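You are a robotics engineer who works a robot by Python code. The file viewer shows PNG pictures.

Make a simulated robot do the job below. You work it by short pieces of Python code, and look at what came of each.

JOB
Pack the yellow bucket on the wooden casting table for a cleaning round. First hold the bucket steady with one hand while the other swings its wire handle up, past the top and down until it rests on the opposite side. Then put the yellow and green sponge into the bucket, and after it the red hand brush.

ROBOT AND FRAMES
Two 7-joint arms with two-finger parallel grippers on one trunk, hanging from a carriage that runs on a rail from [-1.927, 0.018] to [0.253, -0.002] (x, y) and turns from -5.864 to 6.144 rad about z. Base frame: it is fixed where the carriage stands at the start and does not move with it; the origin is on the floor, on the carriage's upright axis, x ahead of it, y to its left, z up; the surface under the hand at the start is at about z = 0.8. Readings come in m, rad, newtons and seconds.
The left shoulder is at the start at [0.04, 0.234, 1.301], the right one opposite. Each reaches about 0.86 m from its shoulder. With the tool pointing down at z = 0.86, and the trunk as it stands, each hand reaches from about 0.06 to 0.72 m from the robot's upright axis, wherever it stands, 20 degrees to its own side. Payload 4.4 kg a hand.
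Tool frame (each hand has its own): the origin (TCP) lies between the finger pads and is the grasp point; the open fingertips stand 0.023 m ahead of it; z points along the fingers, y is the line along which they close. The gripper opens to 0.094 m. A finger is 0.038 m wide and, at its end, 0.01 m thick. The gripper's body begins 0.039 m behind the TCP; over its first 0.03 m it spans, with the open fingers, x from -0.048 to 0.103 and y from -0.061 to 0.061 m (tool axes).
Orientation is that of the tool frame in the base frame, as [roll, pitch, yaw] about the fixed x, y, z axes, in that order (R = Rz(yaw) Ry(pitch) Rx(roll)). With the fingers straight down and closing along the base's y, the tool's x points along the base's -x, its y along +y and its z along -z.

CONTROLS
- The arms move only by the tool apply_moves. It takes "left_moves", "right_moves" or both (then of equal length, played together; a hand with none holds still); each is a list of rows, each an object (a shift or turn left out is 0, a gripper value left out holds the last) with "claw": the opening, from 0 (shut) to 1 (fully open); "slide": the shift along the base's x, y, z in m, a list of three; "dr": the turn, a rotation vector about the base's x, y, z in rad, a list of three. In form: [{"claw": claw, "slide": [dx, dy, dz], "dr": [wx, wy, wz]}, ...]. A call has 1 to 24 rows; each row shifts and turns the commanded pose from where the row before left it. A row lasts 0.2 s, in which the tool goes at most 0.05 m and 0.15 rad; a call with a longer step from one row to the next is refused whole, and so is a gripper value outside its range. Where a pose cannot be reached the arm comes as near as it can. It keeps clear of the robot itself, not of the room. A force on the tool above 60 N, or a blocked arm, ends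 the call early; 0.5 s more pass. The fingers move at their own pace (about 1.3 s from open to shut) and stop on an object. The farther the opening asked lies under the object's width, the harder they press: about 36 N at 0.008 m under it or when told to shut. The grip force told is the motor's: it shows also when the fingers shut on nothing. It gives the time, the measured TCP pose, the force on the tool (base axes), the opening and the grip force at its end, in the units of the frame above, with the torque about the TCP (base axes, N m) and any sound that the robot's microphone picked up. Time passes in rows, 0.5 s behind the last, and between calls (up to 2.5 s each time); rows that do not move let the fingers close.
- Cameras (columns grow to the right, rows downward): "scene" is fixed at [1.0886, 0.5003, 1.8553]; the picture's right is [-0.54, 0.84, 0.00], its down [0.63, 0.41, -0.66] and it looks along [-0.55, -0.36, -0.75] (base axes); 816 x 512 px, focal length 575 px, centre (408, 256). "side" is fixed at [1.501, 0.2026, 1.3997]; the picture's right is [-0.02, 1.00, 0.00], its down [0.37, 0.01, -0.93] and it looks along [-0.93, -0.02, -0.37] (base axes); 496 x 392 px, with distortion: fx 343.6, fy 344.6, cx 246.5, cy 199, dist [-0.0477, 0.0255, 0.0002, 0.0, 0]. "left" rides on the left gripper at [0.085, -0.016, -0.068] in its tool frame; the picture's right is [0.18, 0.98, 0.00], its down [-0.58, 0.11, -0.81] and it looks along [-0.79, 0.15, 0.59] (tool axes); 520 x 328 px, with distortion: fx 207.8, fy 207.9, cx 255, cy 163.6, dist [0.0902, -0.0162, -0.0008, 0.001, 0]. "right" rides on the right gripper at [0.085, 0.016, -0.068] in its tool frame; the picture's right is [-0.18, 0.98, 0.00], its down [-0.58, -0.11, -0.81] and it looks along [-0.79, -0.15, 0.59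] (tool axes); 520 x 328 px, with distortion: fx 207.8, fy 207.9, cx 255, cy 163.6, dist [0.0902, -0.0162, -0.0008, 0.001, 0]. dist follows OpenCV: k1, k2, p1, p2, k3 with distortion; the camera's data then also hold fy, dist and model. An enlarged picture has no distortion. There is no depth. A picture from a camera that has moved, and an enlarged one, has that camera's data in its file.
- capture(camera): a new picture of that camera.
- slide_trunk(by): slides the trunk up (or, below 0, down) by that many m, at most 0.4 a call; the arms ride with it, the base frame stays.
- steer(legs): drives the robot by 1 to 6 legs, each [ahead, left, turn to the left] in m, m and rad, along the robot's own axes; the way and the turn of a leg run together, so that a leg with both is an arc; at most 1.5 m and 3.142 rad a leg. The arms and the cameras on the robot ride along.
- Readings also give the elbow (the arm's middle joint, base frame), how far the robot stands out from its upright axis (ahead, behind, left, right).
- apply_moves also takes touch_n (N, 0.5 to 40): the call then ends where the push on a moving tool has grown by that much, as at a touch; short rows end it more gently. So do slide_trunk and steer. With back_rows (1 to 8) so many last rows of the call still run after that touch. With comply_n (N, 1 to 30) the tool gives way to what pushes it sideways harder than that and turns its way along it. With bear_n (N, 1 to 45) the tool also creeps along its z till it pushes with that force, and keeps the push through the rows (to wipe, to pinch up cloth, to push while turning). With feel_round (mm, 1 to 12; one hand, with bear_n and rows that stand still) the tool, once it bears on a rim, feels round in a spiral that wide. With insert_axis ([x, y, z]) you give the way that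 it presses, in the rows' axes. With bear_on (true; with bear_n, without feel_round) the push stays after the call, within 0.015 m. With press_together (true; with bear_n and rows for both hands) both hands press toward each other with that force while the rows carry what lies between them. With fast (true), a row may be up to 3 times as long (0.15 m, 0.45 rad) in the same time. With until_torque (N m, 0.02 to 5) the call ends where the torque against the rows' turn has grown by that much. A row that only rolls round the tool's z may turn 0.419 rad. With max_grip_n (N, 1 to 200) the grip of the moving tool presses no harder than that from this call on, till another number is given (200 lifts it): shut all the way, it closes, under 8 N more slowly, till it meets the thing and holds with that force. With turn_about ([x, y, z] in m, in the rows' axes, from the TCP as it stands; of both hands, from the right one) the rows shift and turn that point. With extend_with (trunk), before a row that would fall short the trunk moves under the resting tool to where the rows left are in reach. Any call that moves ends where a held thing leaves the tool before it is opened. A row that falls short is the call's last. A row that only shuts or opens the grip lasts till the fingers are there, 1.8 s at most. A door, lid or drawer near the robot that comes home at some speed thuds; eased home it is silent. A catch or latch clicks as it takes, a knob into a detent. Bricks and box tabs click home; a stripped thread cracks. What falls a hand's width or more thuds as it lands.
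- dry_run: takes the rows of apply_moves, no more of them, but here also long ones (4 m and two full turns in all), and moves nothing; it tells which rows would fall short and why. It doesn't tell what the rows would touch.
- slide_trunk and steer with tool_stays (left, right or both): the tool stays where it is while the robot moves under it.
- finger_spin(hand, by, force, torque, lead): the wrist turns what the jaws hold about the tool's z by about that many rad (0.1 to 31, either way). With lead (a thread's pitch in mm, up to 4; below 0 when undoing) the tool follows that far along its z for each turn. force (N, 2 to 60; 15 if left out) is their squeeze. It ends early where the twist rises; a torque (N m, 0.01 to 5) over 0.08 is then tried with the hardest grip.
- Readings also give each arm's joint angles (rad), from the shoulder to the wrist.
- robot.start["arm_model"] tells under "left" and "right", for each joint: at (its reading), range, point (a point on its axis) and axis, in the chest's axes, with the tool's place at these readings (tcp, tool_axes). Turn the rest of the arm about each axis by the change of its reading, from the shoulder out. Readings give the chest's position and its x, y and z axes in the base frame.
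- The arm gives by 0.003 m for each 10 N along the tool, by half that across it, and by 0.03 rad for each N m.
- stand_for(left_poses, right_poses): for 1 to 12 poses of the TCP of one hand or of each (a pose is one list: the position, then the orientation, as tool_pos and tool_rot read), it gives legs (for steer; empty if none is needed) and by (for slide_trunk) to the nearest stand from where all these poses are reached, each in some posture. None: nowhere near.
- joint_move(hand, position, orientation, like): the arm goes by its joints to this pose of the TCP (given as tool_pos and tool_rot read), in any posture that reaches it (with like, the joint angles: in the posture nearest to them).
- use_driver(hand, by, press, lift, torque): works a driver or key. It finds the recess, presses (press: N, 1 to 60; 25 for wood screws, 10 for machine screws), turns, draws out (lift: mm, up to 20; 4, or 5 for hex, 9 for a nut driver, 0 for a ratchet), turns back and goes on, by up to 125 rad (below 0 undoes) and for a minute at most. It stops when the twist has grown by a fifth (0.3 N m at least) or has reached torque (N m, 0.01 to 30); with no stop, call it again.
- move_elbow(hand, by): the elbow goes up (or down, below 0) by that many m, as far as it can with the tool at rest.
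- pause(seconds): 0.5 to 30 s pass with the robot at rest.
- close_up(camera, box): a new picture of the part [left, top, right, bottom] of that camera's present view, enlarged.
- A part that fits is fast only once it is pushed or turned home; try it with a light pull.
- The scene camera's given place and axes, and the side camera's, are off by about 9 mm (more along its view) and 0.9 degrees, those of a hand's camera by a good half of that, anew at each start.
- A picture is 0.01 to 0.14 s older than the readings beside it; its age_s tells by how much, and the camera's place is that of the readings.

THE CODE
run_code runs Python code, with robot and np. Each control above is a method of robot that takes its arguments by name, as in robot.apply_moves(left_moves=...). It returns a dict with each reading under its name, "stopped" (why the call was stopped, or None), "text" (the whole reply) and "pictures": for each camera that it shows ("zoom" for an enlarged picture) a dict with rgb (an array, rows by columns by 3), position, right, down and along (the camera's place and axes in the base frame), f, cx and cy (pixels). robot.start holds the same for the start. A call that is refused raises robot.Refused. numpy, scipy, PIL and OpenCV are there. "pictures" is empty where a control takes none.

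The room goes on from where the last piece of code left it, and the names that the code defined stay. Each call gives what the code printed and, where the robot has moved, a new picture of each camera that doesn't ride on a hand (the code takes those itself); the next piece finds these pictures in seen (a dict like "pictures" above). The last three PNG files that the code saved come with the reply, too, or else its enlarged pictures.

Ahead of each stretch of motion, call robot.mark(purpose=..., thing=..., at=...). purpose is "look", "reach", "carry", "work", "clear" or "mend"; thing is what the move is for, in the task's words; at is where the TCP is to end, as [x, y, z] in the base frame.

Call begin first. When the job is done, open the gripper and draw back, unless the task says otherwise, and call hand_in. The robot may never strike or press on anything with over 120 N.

Request:
begin()

```text
The code runs in /workdir/runs/start0.
time_s: 0.0
left_tool_pos: [0.3893, 0.3309, 1.3209]
left_tool_rot: [-3.14, 0.0, -3.141]
left_wrist_force: [0.3, -0.8, -0.6]
left_wrist_torque: [-0.02, 0.03, -0.02]
left_width: 0.094
left_grip_force: 0.1
left_joint angles: [-0.276, 2.206, 0.508, 2.098, 2.18, -1.403, 0.726]
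left_elbow: [0.1328, 0.5271, 1.5195]
right_tool_pos: [0.5145, -0.088, 1.4125]
right_tool_rot: [-3.141, -0.001, -3.141]
right_wrist_force: [-0.3, 0.4, -1.0]
right_wrist_torque: [-0.01, -0.03, -0.01]
right_width: 0.094
right_grip_force: 0.0
right_joint angles: [1.904, 0.379, -1.276, 1.447, -1.286, 2.011, -1.962]
right_elbow: [0.3778, -0.3458, 1.428]
trunk travel left (down, up): [-0.438, 0.332]
robot x, y, heading: [0.0018, -0.0024, 0.004]
stands out: [0.565, 0.094, 0.611, 0.424]
chest position: [-0.0002, 0.0005, 1.3012]
chest axes: [[1.0, 0.0, 0.0], [0.0, 1.0, 0.0], [0.0, 0.0, 1.0]]
at 0 s; pictures: scene, side
```

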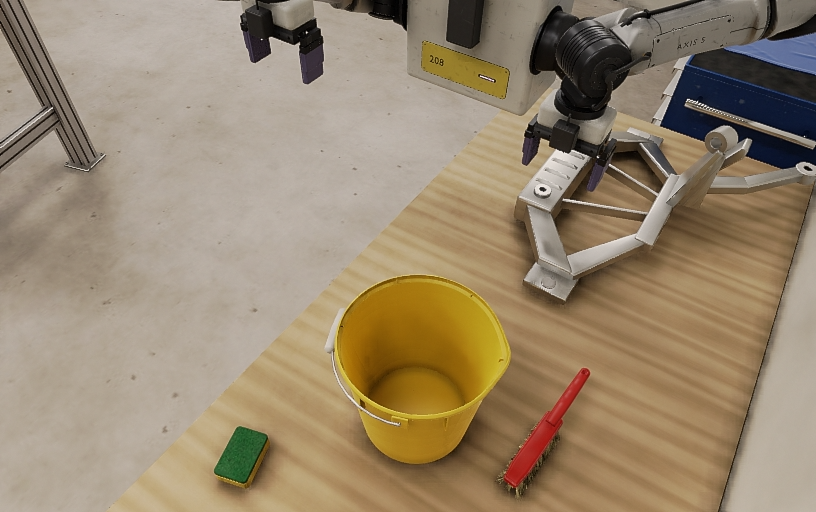

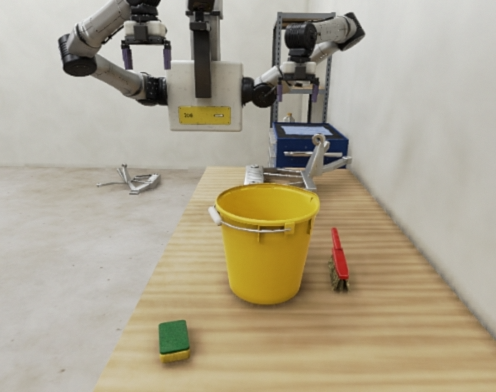

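```python
from PIL import Image
import json
print(robot.start.keys())
for k,v in robot.start['pictures'].items():
    print(k,{a:b for a,b in v.items() if a!='rgb'})
print(robot.start['arm_model'])
z1=robot.close_up(camera='scene',box=[300,250,540,480])
z2=robot.close_up(camera='side',box=[195,170,335,310])
for z in (z1,z2):
    print({a:b for a,b in z['pictures']['zoom'].items() if a!='rgb'}, z['pictures']['zoom']['rgb'].shape)
```

```text
dict_keys(['stopped', 'text', 'time_s', 'left_tool_pos', 'left_tool_rot', 'left_wrist_force', 'left_wrist_torque', 'left_width', 'left_grip_force', 'left_joint angles', 'left_elbow', 'right_tool_pos', 'right_tool_rot', 'right_wrist_force', 'right_wrist_torque', 'right_width', 'right_grip_force', 'right_joint angles', 'right_elbow', 'trunk travel left (down, up)', 'robot x, y, heading', 'stands out', 'chest position', 'chest axes', 'pictures', 'arm_model'])
scene {'position': array([1.0886, 0.5003, 1.8553]), 'right': array([-0.543 ,  0.8397,  0.    ]), 'down': array([ 0.6319,  0.4086, -0.6586]), 'along': array([-0.553 , -0.3576, -0.7525]), 'f': 575.0, 'cx': 408.0, 'cy': 256.0, 'age_s': 0.057}
right {'position': array([ 0.4286, -0.0726,  1.4808]), 'right': array([1.847e-01, 9.829e-01, 3.000e-04]), 'down': array([ 0.5812, -0.1094,  0.8065]), 'along': array([ 0.7925, -0.1488, -0.5913]), 'f': 207.8, 'cx': 255.0, 'cy': 163.6, 'fy': 207.9, 'dist': array([ 0.0902, -0.0162, -0.0008,  0.001 ,  0.    ]), 'model': 'radial', 'age_s': 0.055}
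left {'position': array([0.3043, 0.3143, 1.3897]), 'right': array([-0.1863,  0.9825,  0.0015]), 'down': array([0.5804, 0.1088, 0.8071]), 'along': array([ 0.7927,  0.1513, -0.5906]), 'f': 207.8, 'cx': 255.0, 'cy': 163.6, 'fy': 207.9, 'dist': array([ 0.0902, -0.0162, -0.0008,  0.001 ,  0.    ]), 'model': 'radial', 'age_s': 0.022}
side {'position': array([1.501 , 0.2026, 1.3997]), 'right': array([-0.0203,  0.9998,  0.    ]), 'down': array([ 0.3685,  0.0075, -0.9296]), 'along': array([-0.9294, -0.0189, -0.3686]), 'f': 343.6, 'cx': 246.5, 'cy': 199.0, 'fy': 344.6, 'dist': array([-0.0477,  0.0255,  0.0002,  0.    ,  0.    ]), 'model': 'radial', 'age_s': 0.101}
{'left': {'at': [-0.27541, 2.20679, 0.50841, 2.09754, 2.17957, -1.4029, 0.72641], 'range': [[-1.15192, 2.96706], [-0.40143, 2.56563], [-2.56563, 2.56563], [0.03491, 2.51327], [-2.86234, 2.86234], [-2.00713, 2.00713], [-3.00197, 3.00197]], 'point': [[0.04, 0.1614, 0.0], [0.04, 0.2343, 0.0], [0.0581, 0.3247, 0.0642], [0.1301, 0.5266, 0.2184], [0.2262, 0.4756, 0.2187], [0.3894, 0.3308, 0.1818], [0.3895, 0.3308, 0.1268]], 'axis': [[0.0, -1.0, 0.0], [0.9623, 0.0, -0.2719], [-0.1615, -0.8045, -0.5716], [0.2773, 0.5189, -0.8086], [-0.7376, 0.6543, 0.1669], [-0.6637, -0.748, -0.0004], [-0.0004, -0.0001, 1.0]], 'slides': [False, False, False, False, False, False, False], 'tcp': [0.3895, 0.3308, 0.0198], 'tool_axes': [[-1.0, -0.0007, -0.0004], [-0.0007, 1.0, 0.0001], [0.0004, 0.0001, -1.0]]}, 'right': {'at': [1.90503, 0.37943, -1.27584, 1.44775, -1.28596, 2.00992, -1.96192], 'range': [[-1.15192, 2.96706], [-0.40143, 2.56563], [-2.56563, 2.56563], [0.03491, 2.51327], [-2.86234, 2.86234], [-2.00713, 2.00713], [-3.00197, 3.00197]], 'point': [[0.04, -0.1614, 0.0], [0.04, -0.2344, 0.0], [0.1386, -0.276, 0.0343], [0.3761, -0.3452, 0.1264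], [0.4384, -0.273, 0.1786], [0.5148, -0.0878, 0.2728], [0.5148, -0.0878, 0.2178]], 'axis': [[0.0, -1.0, 0.0], [0.328, 0.0, -0.9447], [0.8775, -0.3703, 0.3047], [-0.4156, -0.2701, 0.8685], [0.3453, 0.8366, 0.4254], [-0.9244, 0.3815, -0.0001], [0.0001, 0.0002, -1.0]], 'slides': [False, False, False, False, False, False, False], 'tcp': [0.5148, -0.0878, 0.1108], 'tool_axes': [[-1.0, 0.0003, -0.0001], [0.0003, 1.0, 0.0002], [0.0001, 0.0002, -1.0]]}}
{'position': array([1.0886, 0.5003, 1.8553]), 'right': array([-0.543 ,  0.8397,  0.    ]), 'down': array([ 0.6319,  0.4086, -0.6586]), 'along': array([-0.553 , -0.3576, -0.7525]), 'f': 1279.9, 'cx': 381.3, 'cy': 13.4, 'age_s': 0.057} (512, 816, 3)
{'position': array([1.501 , 0.2026, 1.3997]), 'right': array([-0.0203,  0.9998,  0.    ]), 'down': array([ 0.3685,  0.0075, -0.9296]), 'along': array([-0.9294, -0.0189, -0.3686]), 'f': 948.4, 'cx': 196.3, 'cy': 80.0, 'age_s': 0.101} (388, 496, 3)
at 0 s; pictures: 002_zoom.png, 003_zoom.png
```

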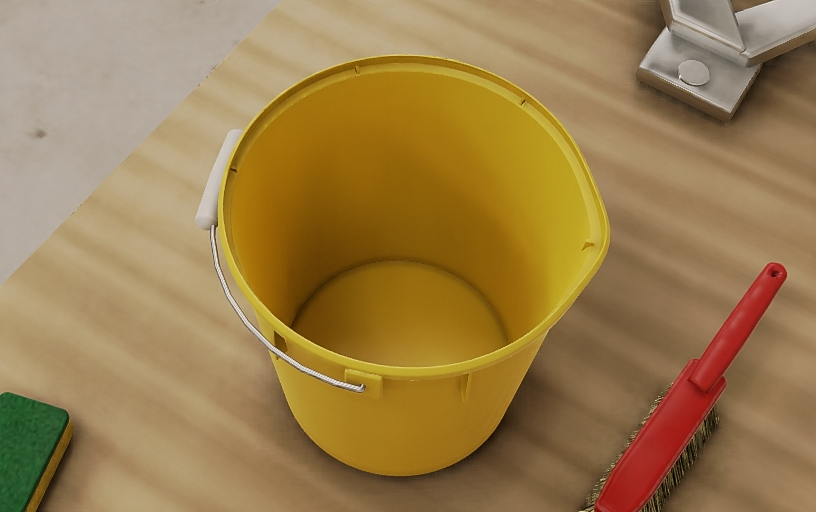

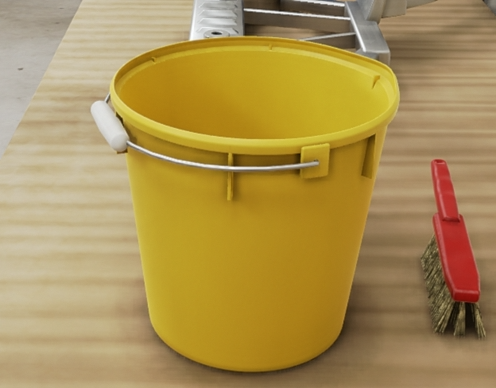

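```python
import cv2
def save(p,name,s=1):
    im=Image.fromarray(np.asarray(p['rgb']).astype(np.uint8))
    if s!=1: im=im.resize((int(im.width*s),int(im.height*s)),Image.LANCZOS)
    im.save(name)
L0=robot.capture(camera='left')['pictures']['left']
R0=robot.capture(camera='right')['pictures']['right']
save(L0,'L0.png',2);save(R0,'R0.png',2)
```

```text
at 0 s; pictures: L0.png, R0.png
```

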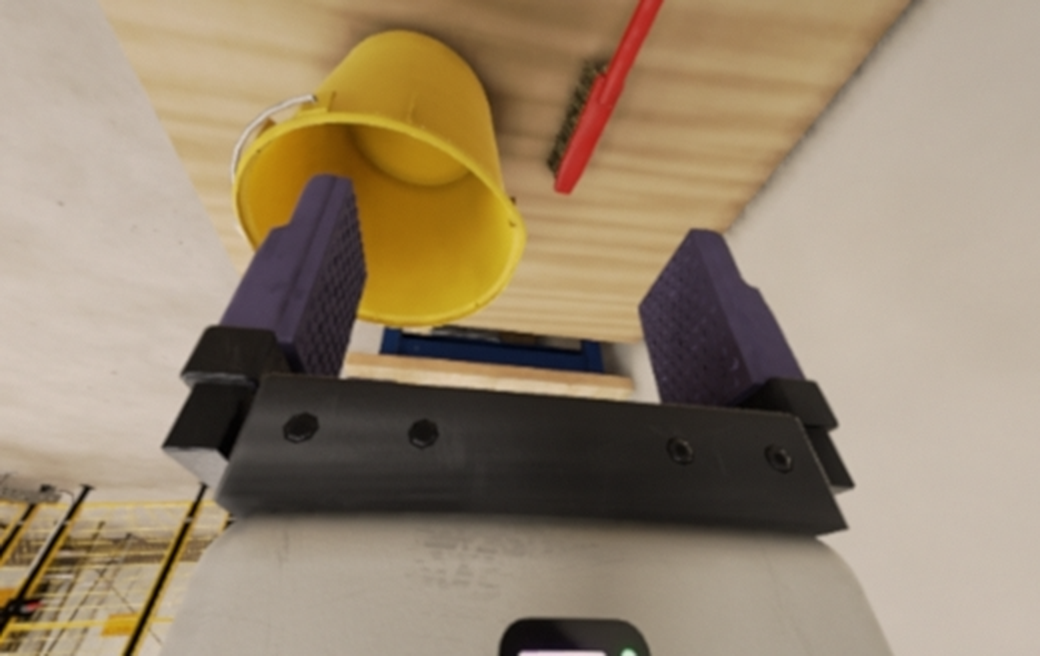

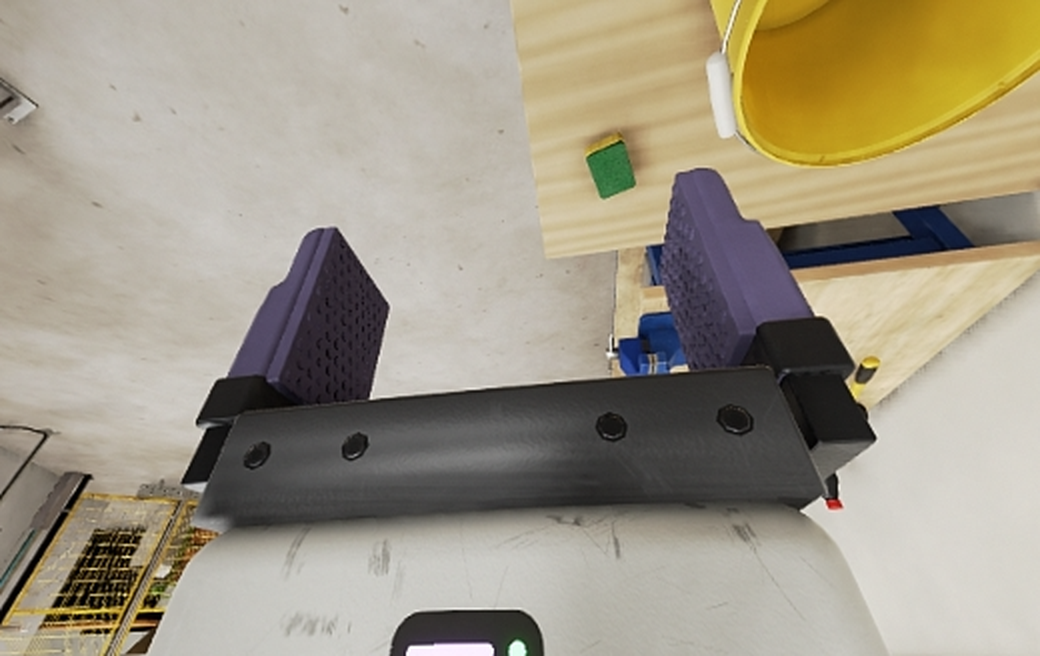

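```python
def zoom(cam,box,name=None):
    z=robot.close_up(camera=cam,box=box)['pictures']['zoom']
    if name: save(z,name)
    return z
zs_h=zoom('scene',[305,295,445,435],'a.png')
zd_h=zoom('side',[200,175,330,255],'b.png')
zl_b=zoom('left',[100,5,280,175],'c.png')
for z in (zs_h,zd_h,zl_b): print({a:b for a,b in z.items() if a!='rgb'}, z['rgb'].shape)
save(zd_h,'b.png',2);save(zl_b,'c.png',2)
```

```text
{'position': array([1.0886, 0.5003, 1.8553]), 'right': array([-0.543 ,  0.8397,  0.    ]), 'down': array([ 0.6319,  0.4086, -0.6586]), 'along': array([-0.553 , -0.3576, -0.7525]), 'f': 2102.8, 'cx': 528.7, 'cy': -142.6, 'age_s': 0.057} (512, 816, 3)
{'position': array([1.501 , 0.2026, 1.3997]), 'right': array([-0.0203,  0.9998,  0.    ]), 'down': array([ 0.3685,  0.0075, -0.9296]), 'along': array([-0.9294, -0.0189, -0.3686]), 'f': 1306.8, 'cx': 177.1, 'cy': 133.0, 'age_s': 0.101} (388, 496, 3)
{'position': array([0.3043, 0.3143, 1.3897]), 'right': array([-0.1863,  0.9825,  0.0015]), 'down': array([0.5804, 0.1088, 0.8071]), 'along': array([ 0.7927,  0.1513, -0.5906]), 'f': 417.7, 'cx': 384.6, 'cy': 304.4, 'age_s': 0.022} (327, 520, 3)
at 0 s; pictures: a.png, b.png, c.png
```

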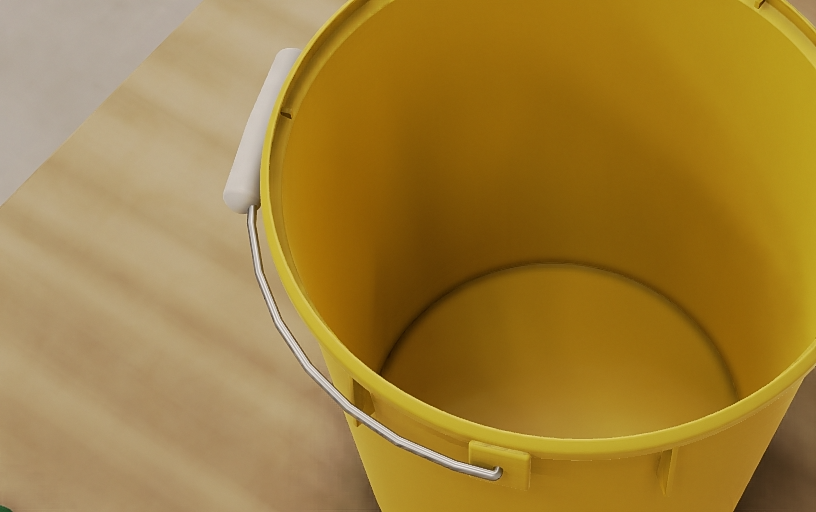

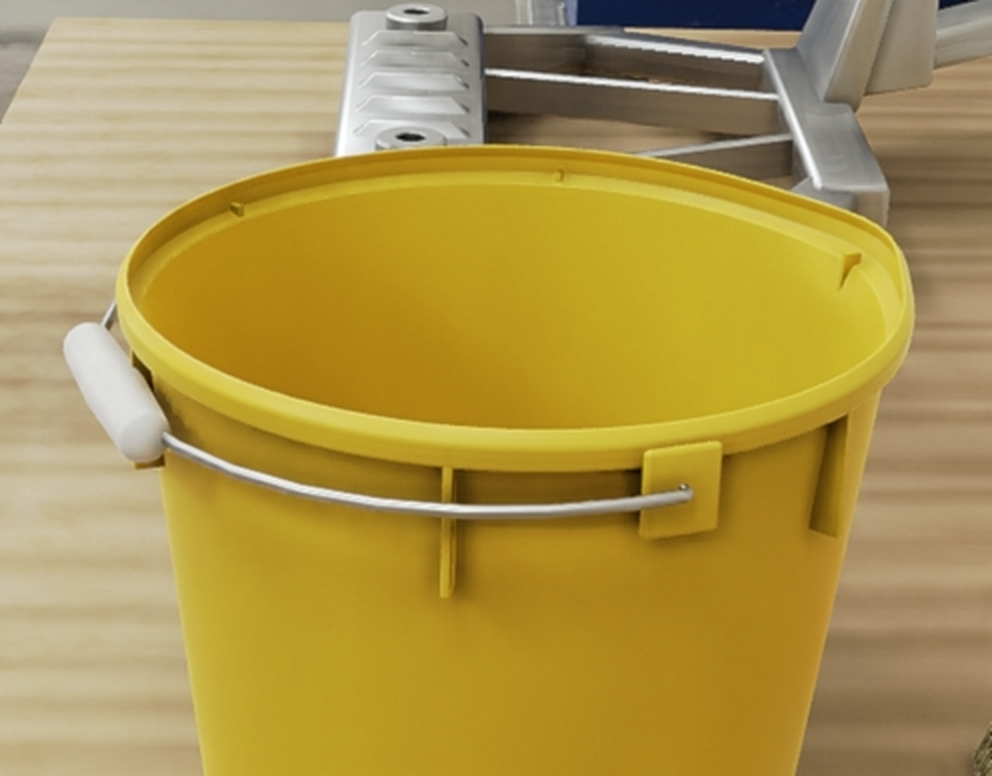

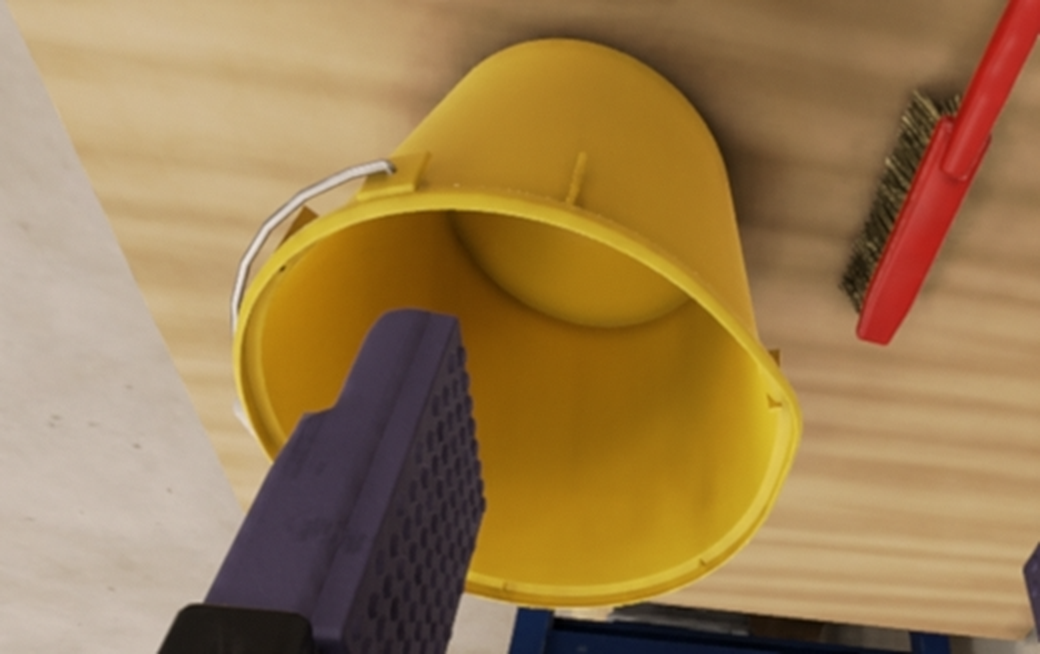

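```python
zr_h=zoom('right',[330,0,440,90],'a.png');save(zr_h,'a.png',2)
zr_s=zoom('right',[280,55,335,110],'b.png');save(zr_s,'b.png',2)
zs_s=zoom('scene',[195,415,290,500],'c.png')
for z in (zr_h,zr_s,zs_s): print({a:b for a,b in z.items() if a!='rgb'}, z['rgb'].shape)
```

```text
{'position': array([ 0.4286, -0.0726,  1.4808]), 'right': array([1.847e-01, 9.829e-01, 3.000e-04]), 'down': array([ 0.5812, -0.1094,  0.8065]), 'along': array([ 0.7925, -0.1488, -0.5913]), 'f': 792.1, 'cx': -206.4, 'cy': 590.2, 'age_s': 0.055} (327, 520, 3)
{'position': array([ 0.4286, -0.0726,  1.4808]), 'right': array([1.847e-01, 9.829e-01, 3.000e-04]), 'down': array([ 0.5812, -0.1094,  0.8065]), 'along': array([ 0.7925, -0.1488, -0.5913]), 'f': 1275.0, 'cx': -55.5, 'cy': 649.9, 'age_s': 0.055} (327, 520, 3)
{'position': array([1.0886, 0.5003, 1.8553]), 'right': array([-0.543 ,  0.8397,  0.    ]), 'down': array([ 0.6319,  0.4086, -0.6586]), 'along': array([-0.553 , -0.3576, -0.7525]), 'f': 3463.4, 'cx': 1404.9, 'cy': -957.7, 'age_s': 0.057} (512, 816, 3)
at 0 s; pictures: a.png, b.png, c.png
```

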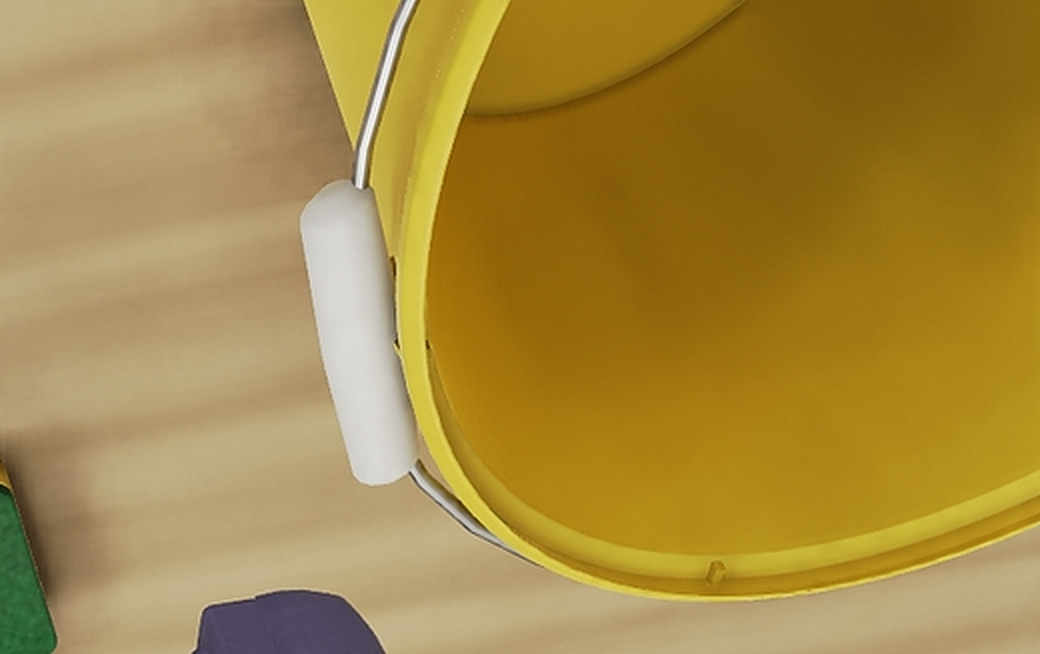

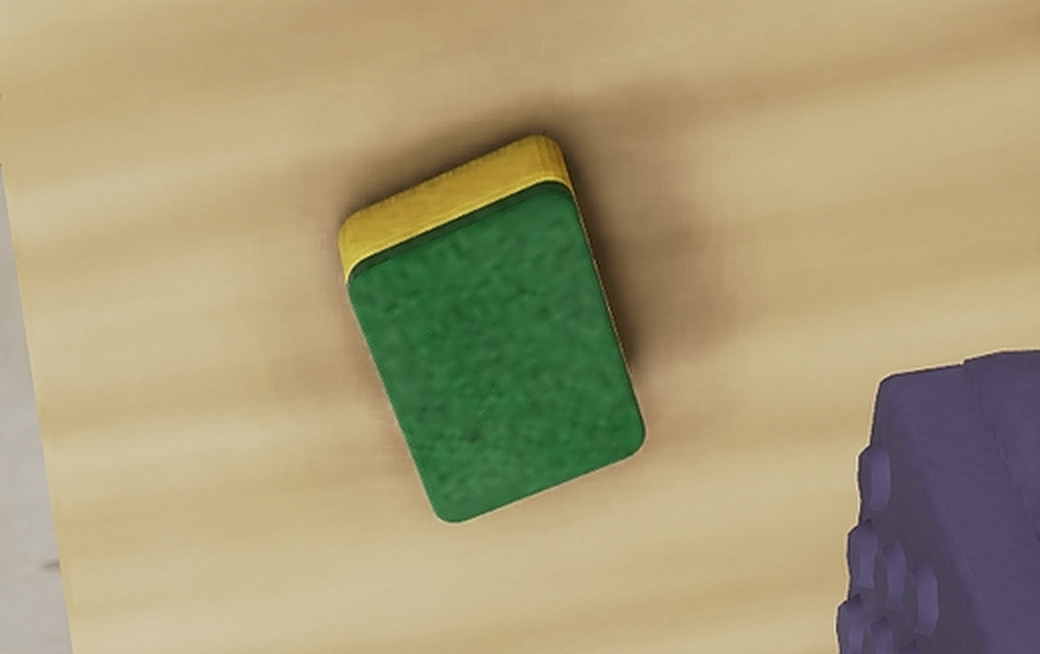

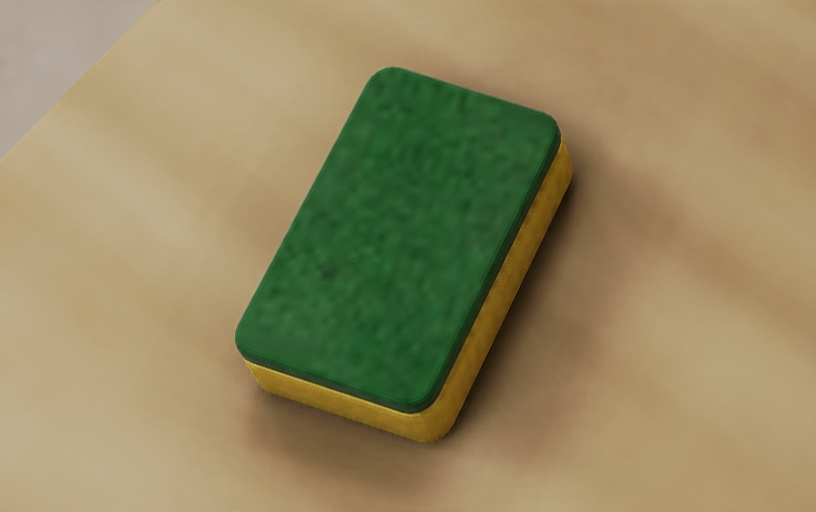

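```python
zs_b=zoom('scene',[480,360,610,505],'a.png')
zd_b=zoom('side',[305,220,375,300],'b.png');save(zd_b,'b.png',2)
zd_s=zoom('side',[145,310,205,370],'c.png');save(zd_s,'c.png',2)
for z in (zs_b,zd_b,zd_s): print({a:b for a,b in z.items() if a in('f','cx','cy')}, z['rgb'].shape)
```

```text
{'f': 2030.2, 'cx': -75.8, 'cy': -367.2} (512, 816, 3)
{'f': 1652.8, 'cx': -205.0, 'cy': -101.1} (388, 496, 3)
{'f': 2167.7, 'cx': 703.8, 'cy': -702.0} (388, 496, 3)
at 0 s; pictures: a.png, b.png, c.png
```

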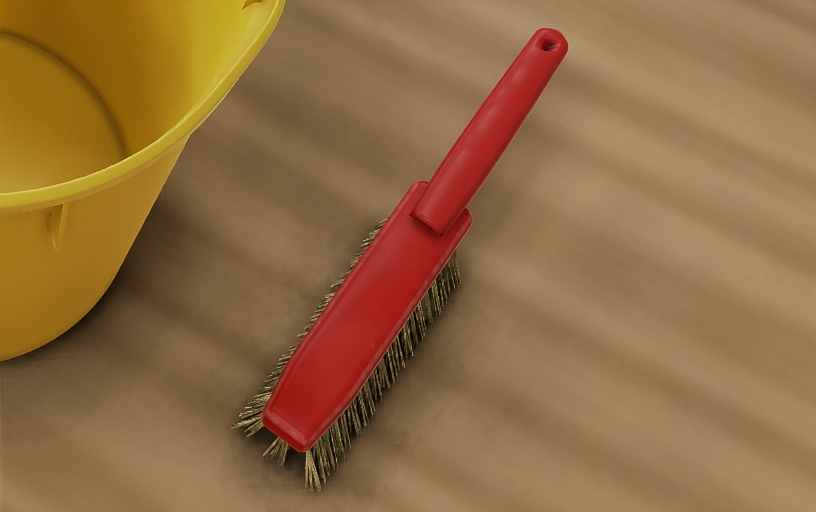

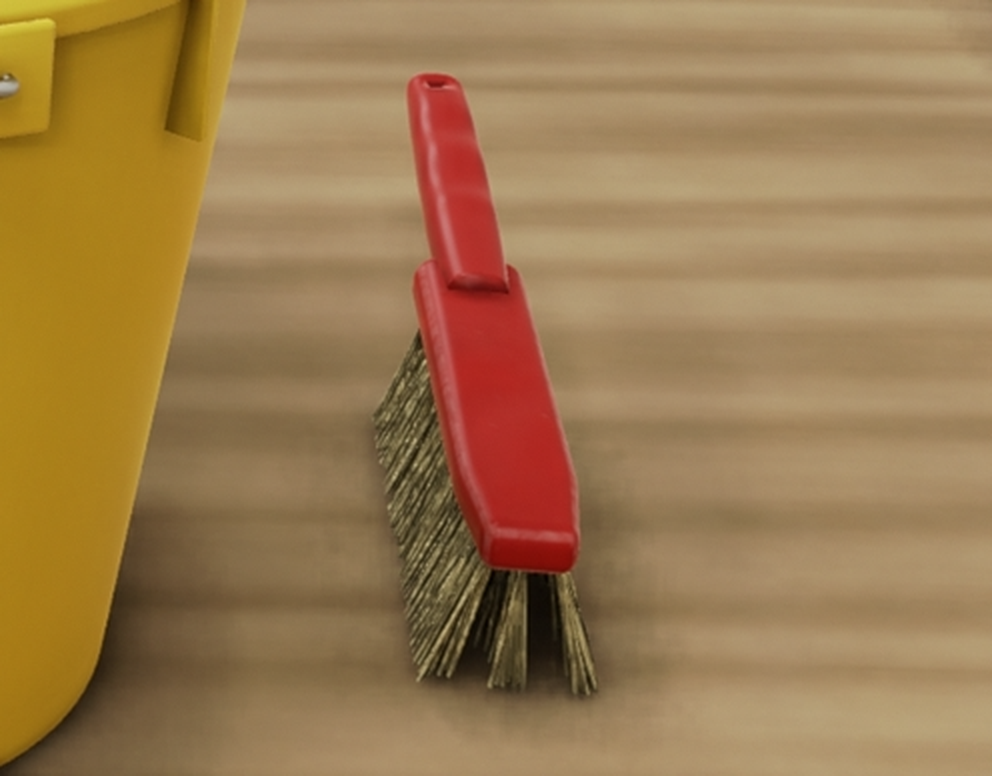

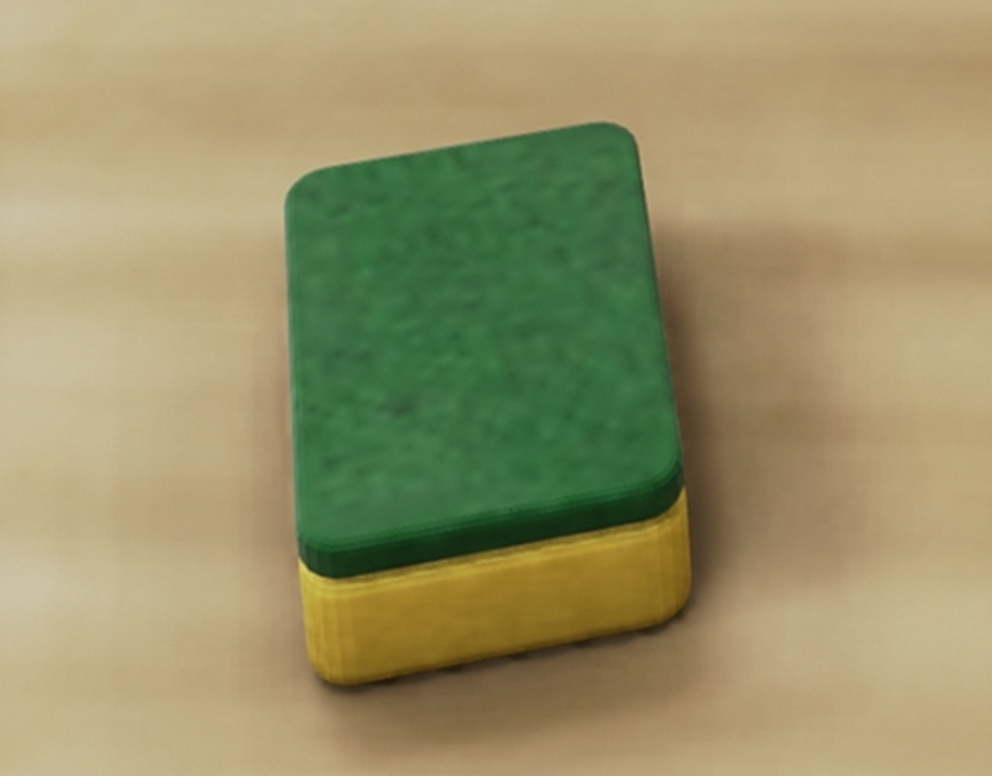

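```python
zs_R=zoom('scene',[230,0,340,90],'a.png')
zs_L=zoom('scene',[510,110,630,200],'b.png')
zd_H=zoom('side',[110,20,330,120],'c.png');save(zd_H,'c.png',2.5)
for z in (zs_R,zs_L,zd_H): print({a:b for a,b in z.items() if a in('f','cx','cy')}, z['rgb'].shape)
```

```text
{'f': 3271.0, 'cx': 1107.7, 'cy': 1456.4} (512, 816, 3)
{'f': 3271.0, 'cx': -513.6, 'cy': 830.6} (512, 816, 3)
{'f': 762.8, 'cx': 308.0, 'cy': 453.0} (388, 496, 3)
at 0 s; pictures: a.png, b.png, c.png
```

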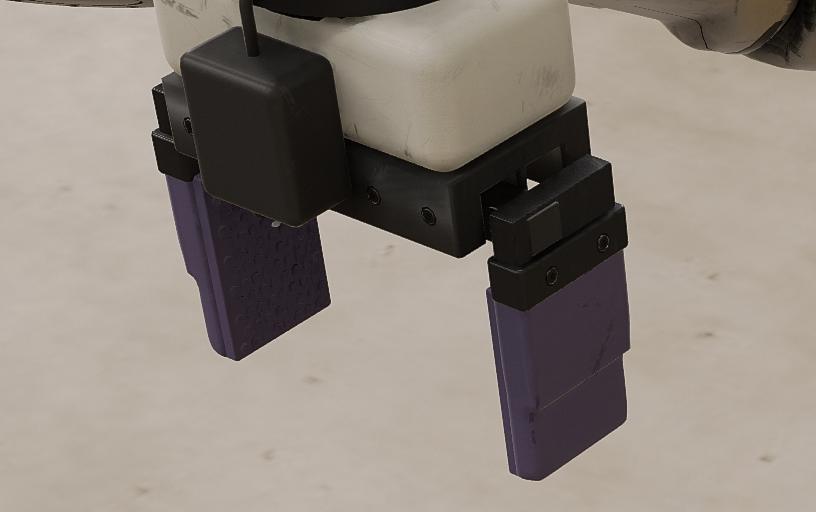

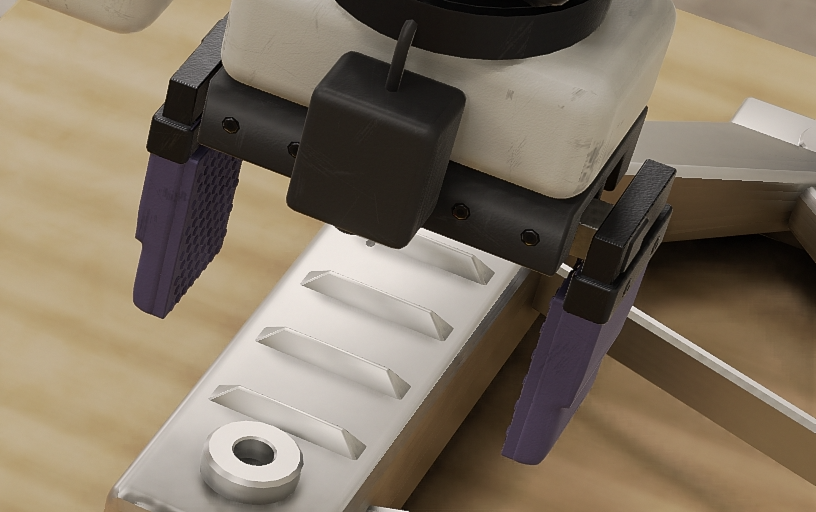

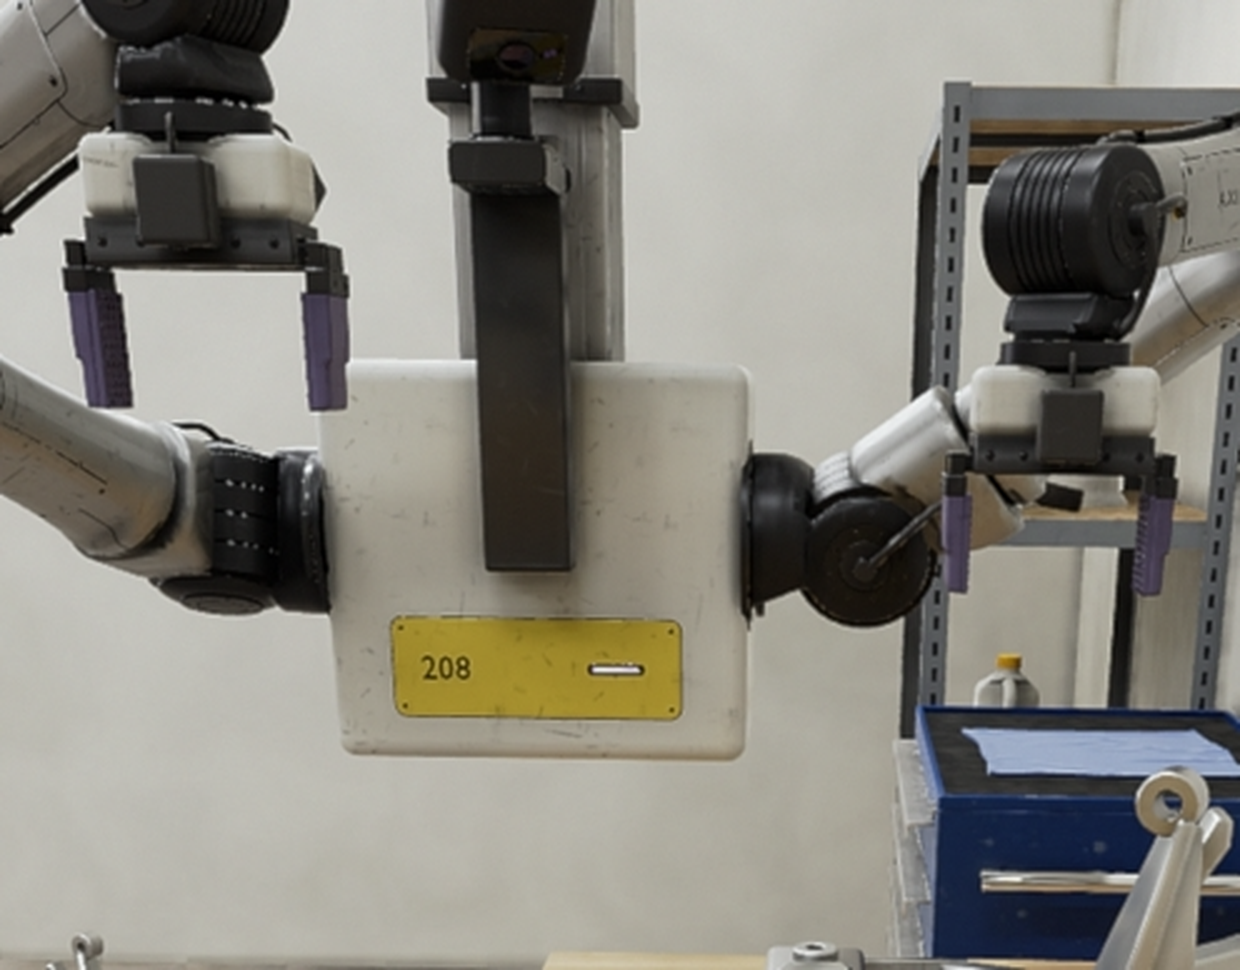

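```python
from scipy.spatial.transform import Rotation as Rot
from scipy.optimize import least_squares
Z1=z1['pictures']['zoom'];Z2=z2['pictures']['zoom']
def camR(p):
    M=np.array([p['right'],p['down'],p['along']]).T
    u,s,vt=np.linalg.svd(M);return u@vt
corr={c:np.zeros(6) for c in('scene','side','left','right')}
def pose(p,c,cr=None):
    d=(cr or corr)[c];R=camR(p)
    return np.array(p['position'])+R@d[:3], R@Rot.from_rotvec(d[3:]).as_matrix()
def proj(p,c,X,cr=None):
    o,R=pose(p,c,cr);q=(np.atleast_2d(X)-o)@R
    x=q[:,0]/q[:,2];y=q[:,1]/q[:,2]
    if 'dist' in p and p['dist'] is not None:
        k1,k2,p1,p2,k3=p['dist'];r2=x*x+y*y;s=1+k1*r2+k2*r2**2+k3*r2**3
        x,y=x*s+2*p1*x*y+p2*(r2+2*x*x),y*s+p1*(r2+2*y*y)+2*p2*x*y
    return np.c_[p['f']*x+p['cx'],p.get('fy',p['f'])*y+p['cy']]
def ray(p,c,uv):
    o,R=pose(p,c)
    K=np.array([[p['f'],0,p['cx']],[0,p.get('fy',p['f']),p['cy']],[0,0,1]])
    n=cv2.undistortPoints(np.array([[uv]],float),K,np.array(p.get('dist',np.zeros(5)),float))[0,0]
    d=R@np.array([n[0],n[1],1]);return o,d/np.linalg.norm(d)
def onz(p,c,uv,z):
    o,d=ray(p,c,uv);return o+d*(z-o[2])/d[2]
def tri(obs):
    A=np.zeros((3,3));b=np.zeros(3)
    for p,c,uv in obs:
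        o,d=ray(p,c,uv);M=np.eye(3)-np.outer(d,d);A+=M;b+=M@o
    return np.linalg.solve(A,b)
h=lambda u,v,s=2:(u/s,v/s)
TR=np.array([0.5145,-0.088,1.4125]);TL=np.array([0.3893,0.3309,1.3209])
known=[(TR+[.019,-.047,-.023],[(zs_R,'scene',(238,362)),(zd_H,'side',h(112,408,2.5))]),
(TR+[-.019,-.047,-.023],[(zs_R,'scene',(332,304)),(zd_H,'side',h(132,405,2.5))]),
(TR+[.019,.047,-.023],[(zs_R,'scene',(510,474)),(zd_H,'side',h(309,411,2.5))]),
(TL+[.019,-.047,-.023],[(zs_L,'scene',(165,320)),(zd_H,'side',h(967,592,2.5))]),
(TL+[.019,.047,-.023],[(zs_L,'scene',(501,457)),(zd_H,'side',h(1140,596,2.5))])]
feat={
'hole':[(zs_b,'scene',(548,44)),(zd_b,'side',h(434,83))],
'hb1':[(zs_b,'scene',(411,215)),(zd_b,'side',h(448,287)),(zl_b,'left',h(944,174))],
'hb2':[(zs_b,'scene',(441,236)),(zd_b,'side',h(509,292)),(zl_b,'left',h(967,182))],
'bf':[(zs_b,'scene',(285,425)),(zd_b,'side',h(531,535)),(zl_b,'left',h(873,341))],
'piv':[(zs_h,'scene',(498,469)),(zd_h,'side',h(684,490))],
'n1':[(Z1,'scene',(357,70)),(zd_h,'side',h(237,209)),(zl_b,'left',h(284,268))],
'n2':[(Z1,'scene',(523,102)),(zd_h,'side',h(560,177))],
'n3':[(Z1,'scene',(588,244)),(zd_h,'side',h(850,258)),(zl_b,'left',h(774,402))],
'n0':[(zs_h,'scene',(286,115)),(zr_h,'right',h(427,346))],
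'gf':[(zs_h,'scene',(253,207)),(zd_h,'side',h(164,439)),(zr_h,'right',h(414,467))],
'boss':[(zs_L,'scene',(254,450)),(zd_h,'side',h(410,138))],
'sp':[(zs_s,'scene',(400,232)),(zd_s,'side',h(478,325)),(zr_s,'right',h(498,358))],
}
cams=['scene','side','left','right']
def BA(known,feat):
    names=list(feat)
    X0=np.array([tri(feat[n]) for n in names])
    def res(x):
        cr={c:x[6*i:6*i+6] for i,c in enumerate(cams)}
        X=x[24:].reshape(-1,3);r=[]
        for c in cams:
            s=1 if c in('scene','side') else .55
            r+=list(cr[c]/(s*np.array([.005,.005,.009,.009,.009,.009])))
        for P,ob in list(known)+[(X[i],feat[n]) for i,n in enumerate(names)]:
            for p,c,uv in ob:
                dist=np.linalg.norm(P-p['position'])
                r+=list((proj(p,c,P,cr)[0]-uv)/p['f']*dist/0.001)
        return np.array(r)
    s=least_squares(res,np.r_[np.concatenate([corr[c] for c in cams]),X0.ravel()],x_scale=.01)
    for i,c in enumerate(cams): corr[c]=s.x[6*i:6*i+6];print(c,corr[c].round(4))
    cov=np.linalg.inv(s.jac.T@s.jac);sd=np.sqrt(np.diag(cov))[24:].reshape(-1,3)
    P={n:s.x[24+3*i:27+3*i] for i,n in enumerate(names)}
    for i,n in enumerate(names): print(n,X0[i].round(4),P[n].round(4),sd[i].round(4))
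    print(s.fun[24:].round(1))
    return P
P=BA(known,feat)
```

```text
scene [-0.0023 -0.0069 -0.0007  0.0053  0.0112 -0.0155]
side [-0.0048 -0.0033  0.0094  0.0073  0.0028 -0.0096]
left [-0.0024  0.0007 -0.0089  0.0022 -0.0045 -0.003 ]
right [ 0.0009 -0.0011 -0.0024 -0.0018  0.0039 -0.0012]
hole [0.4294 0.4827 0.8675] [0.4044 0.4864 0.8719] [0.0028 0.0013 0.0024]
hb1 [0.548  0.4657 0.8506] [0.5354 0.4644 0.8623] [0.0019 0.0012 0.0018]
hb2 [0.5503 0.4837 0.8502] [0.5377 0.4822 0.862 ] [0.0019 0.0012 0.0018]
bf [0.6815 0.4594 0.8452] [0.6681 0.4584 0.8554] [0.0018 0.0012 0.0019]
piv [0.7782 0.2866 1.0412] [0.7617 0.2874 1.0439] [0.0018 0.0011 0.002 ]
n1 [0.5547 0.1369 1.0462] [0.5436 0.1361 1.0547] [0.0017 0.0009 0.0013]
n2 [0.5136 0.2632 1.0481] [0.4948 0.2628 1.0525] [0.0022 0.0009 0.0016]
n3 [0.593  0.3673 1.0419] [0.5807 0.3654 1.0512] [0.0016 0.0009 0.0014]
n0 [0.6833 0.1094 1.043 ] [0.6741 0.1119 1.0518] [0.0015 0.0012 0.0019]
gf [0.7266 0.1218 1.0309] [0.7174 0.1227 1.0382] [0.0015 0.001  0.0015]
boss [0.0171 0.2052 0.8943] [-0.0121  0.2042  0.8996] [0.0062 0.0016 0.0039]
sp [0.8951 0.0195 0.8215] [0.8848 0.0241 0.8291] [0.0018 0.0013 0.0021]
[ 0.1  0.3 -1.4 -0.2  0.5 -0.1  2.2  1.1 -0.8 -0.5 -0.8 -0.7  0.5  0.1
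  0.3  0.6 -0.7 -1.  -0.2 -0.5 -0.2 -0.3  0.3  0.1 -0.2  0.1  1.2 -0.4
 -1.  -0.5 -0.5  0.4 -0.4 -0.3  0.7 -0.   0.3  0.4 -0.5 -0.1 -0.   0.
  0.1  0.1 -0.1 -0.1 -0.2  0.5  0.4 -0.4 -0.3 -0.2  0.   0.  -0.  -0.
  0.7 -0.8 -0.8  1.1  0.4  0.9  0.7 -0.  -0.4  0.3 -1.3  0.9  0.1 -0.9
  0.3 -0.9  0.2  0.2 -0.3 -0.1  0.6 -0.6 -0.2  0.6  0.1  0.5]
at 0 s; pictures: none, as the robot has not moved
```

```python
def ymask(p):
    hsv=cv2.cvtColor(np.asarray(p['rgb']).astype(np.uint8),cv2.COLOR_RGB2HSV)
    return ((hsv[...,0]>15)&(hsv[...,0]<35)&(hsv[...,1]>170)).astype(np.uint8)
m=ymask(Z1);cs,_=cv2.findContours(m,cv2.RETR_EXTERNAL,cv2.CHAIN_APPROX_NONE);c=max(cs,key=cv2.contourArea)[:,0]
far=c[(c[:,1]<300)]
for z in(1.055,1.06,1.065,1.07):
    Q=np.array([onz(Z1,'scene',u,z) for u in far[(far[:,0]<520)&(far[:,0]>250)&(far[:,1]<130)][::5]])
    Q2=np.array([onz(zd_h,'side',h(*u),z) for u in [(200,195),(300,163),(400,148),(500,145),(600,151),(150,230)]])
    Q3=np.array([onz(zr_h,'right',h(*u),z) for u in [(600,586),(700,601),(800,595),(900,572),(1000,540)]])
    Q4=np.array([onz(zl_b,'left',h(*u),z) for u in [(500,603),(600,606),(700,579)]])
    A=np.r_[Q[::6],Q2,Q3,Q4]
    s=least_squares(lambda x:np.linalg.norm(A[:,:2]-x[:2],axis=1)-x[2],[.63,.24,.14])
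    print(z,s.x.round(4),(s.fun*1000).round(1))
pv2=onz(zl_b,'left',h(392,170),1.044);print('pivot2',pv2,(pv2+P['piv'])/2,np.degrees(np.arctan2(*(P['piv']-pv2)[[1,0]])),np.linalg.norm(P['piv']-pv2))
gb=onz(zr_h,'right',h(360,187),1.038);print('gb',gb,np.linalg.norm(gb-P['gf']),np.degrees(np.arctan2(*(P['gf']-gb)[[1,0]])))
```

```text
1.055 [0.6236 0.2464 0.1496] [ -4.4  -3.3  -2.7  -1.5  -0.4 -11.5  -9.9  -8.3  -6.5  -4.7   7.2  10.8
  12.5  11.2   9.1   2.   -0.   -0.6  -1.5  -3.3  -4.1  12.1   3.   -5.3]
1.06 [0.6264 0.2423 0.1426] [-2.2 -1.8 -1.7 -0.9 -0.  -5.5 -4.9 -4.4 -3.5 -2.5  3.5  5.4  6.7  6.
  5.2  0.3  0.5 -0.4 -1.3 -3.  -3.5  8.4  1.7 -2.2]
1.065 [0.629  0.2386 0.1358] [-0.  -0.3 -0.7 -0.2  0.6  0.3 -0.2 -0.6 -0.5 -0.2  0.  -0.1  0.7  0.4
  0.8 -0.7  1.2 -0.1 -1.1 -2.8 -3.1  4.7  0.6  1. ]
1.07 [0.6313 0.2353 0.1293] [ 2.1  1.3  0.5  0.6  1.3  5.8  4.4  3.1  2.4  2.  -3.  -5.6 -5.6 -5.6
 -3.9 -0.9  2.1  0.3 -1.  -2.6 -2.8  1.2 -0.4  4.4]
pivot2 [0.49576813 0.18718883 1.044     ] [0.62872712 0.23729513 1.04393029] 20.64918219429558 0.28417416893488306
gb [0.6362662  0.09159061 1.038     ] 0.08692653017721448 20.99169483833822
at 0 s; pictures: none, as the robot has not moved
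```

```python
C=np.array([0.629,0.238,1.044]);ya=np.radians(20.8)
A_=np.array([np.cos(ya),np.sin(ya),0]);N_=np.array([-np.sin(ya),np.cos(ya),0]);U_=np.array([0,0,1.])
tang=[(zr_h,'right',h(302,225)),(zr_h,'right',h(352,468)),(zr_h,'right',h(376,200)),(zr_h,'right',h(417,445)),
(zs_h,'scene',(275,58)),(zs_h,'scene',(225,188)),(zd_h,'side',h(70,365)),(zd_h,'side',h(118,447)),(zd_h,'side',h(108,333)),(zd_h,'side',h(160,410))]
def rr(x):
    G=C+x[0]*N_+x[1]*U_;r=[]
    for p,c,uv in tang:
        o,d=ray(p,c,uv);n=np.cross(d,A_);n/=np.linalg.norm(n);r.append(abs((G-o)@n)-x[2])
    return np.array(r)
s=least_squares(rr,[-.146,-.006,.01]);print(s.x,s.fun.round(4))
def loc(X): return np.array([(X-C)@A_,(X-C)@N_,X[2]])
print(loc(P['gf']),loc(gb),loc(P['piv']),loc(pv2))
for n in('n0','n1','n2','n3'):
    l=loc(P[n]);print(n,l.round(4),np.hypot(*l[:2]),np.degrees(np.arctan2(l[1],l[0])))
# rim outline in polar coordinates
for u in c[(c[:,0]>500)&(c[:,1]<330)][::12]:
    l=loc(onz(Z1,'scene',u,1.063));print(u,np.hypot(*l[:2]).round(4),np.degrees(np.arctan2(l[1],l[0])).round(1))
za=zoom('scene',[450,300,530,410],'a.png')
zb=zoom('side',[280,185,330,245],'b.png');save(zb,'b.png',2)
zc=zoom('left',[150,35,270,130],'c.png');save(zc,'c.png',2)
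```

```text
[-0.14510573 -0.00625117  0.00857079] [ 0.0002  0.0013 -0.     -0.0012 -0.0011 -0.0003 -0.0007  0.0004  0.0008
  0.0005]
[ 0.04172745 -0.1391567   1.03820015] [-0.04519837 -0.13944753  1.038     ] [ 1.41581176e-01 -9.36040051e-04  1.04386057e+00] [-1.42591974e-01 -1.88018638e-04  1.04400000e+00]
n0 [-0.0026 -0.1339  1.0518] 0.1338811964549301 -91.11905967450865
n1 [-0.116  -0.0649  1.0547] 0.13295746393655677 -150.75948184238027
n2 [-0.1166  0.0709  1.0525] 0.13647819554957297 148.72301983444262
n3 [0.     0.1363 1.0512] 0.13628053017388217 89.97946532597712
[546 329] 0.1406 54.2
[557 318] 0.1404 59.0
[568 306] 0.1408 64.1
[574 298] 0.1409 67.3
[581 292] 0.1428 70.1
[588 280] 0.1432 74.6
[597 268] 0.1458 79.4
[603 256] 0.1473 83.7
[607 244] 0.1484 87.8
[608 232] 0.1481 91.8
[607 220] 0.147 95.7
[603 208] 0.1444 99.7
[599 196] 0.1426 103.9
[594 184] 0.1407 108.2
[589 172] 0.1397 112.7
[586 166] 0.1391 115.0
[583 158] 0.1394 118.1
[577 152] 0.1372 120.8
[571 140] 0.138 125.6
[562 128] 0.1376 130.9
[551 116] 0.1372 136.7
[540 105] 0.1375 142.1
[528  95] 0.1377 147.6
[516  87] 0.1375 152.6
[504  80] 0.1375 157.3
at 0 s; pictures: a.png, b.png, c.png
```

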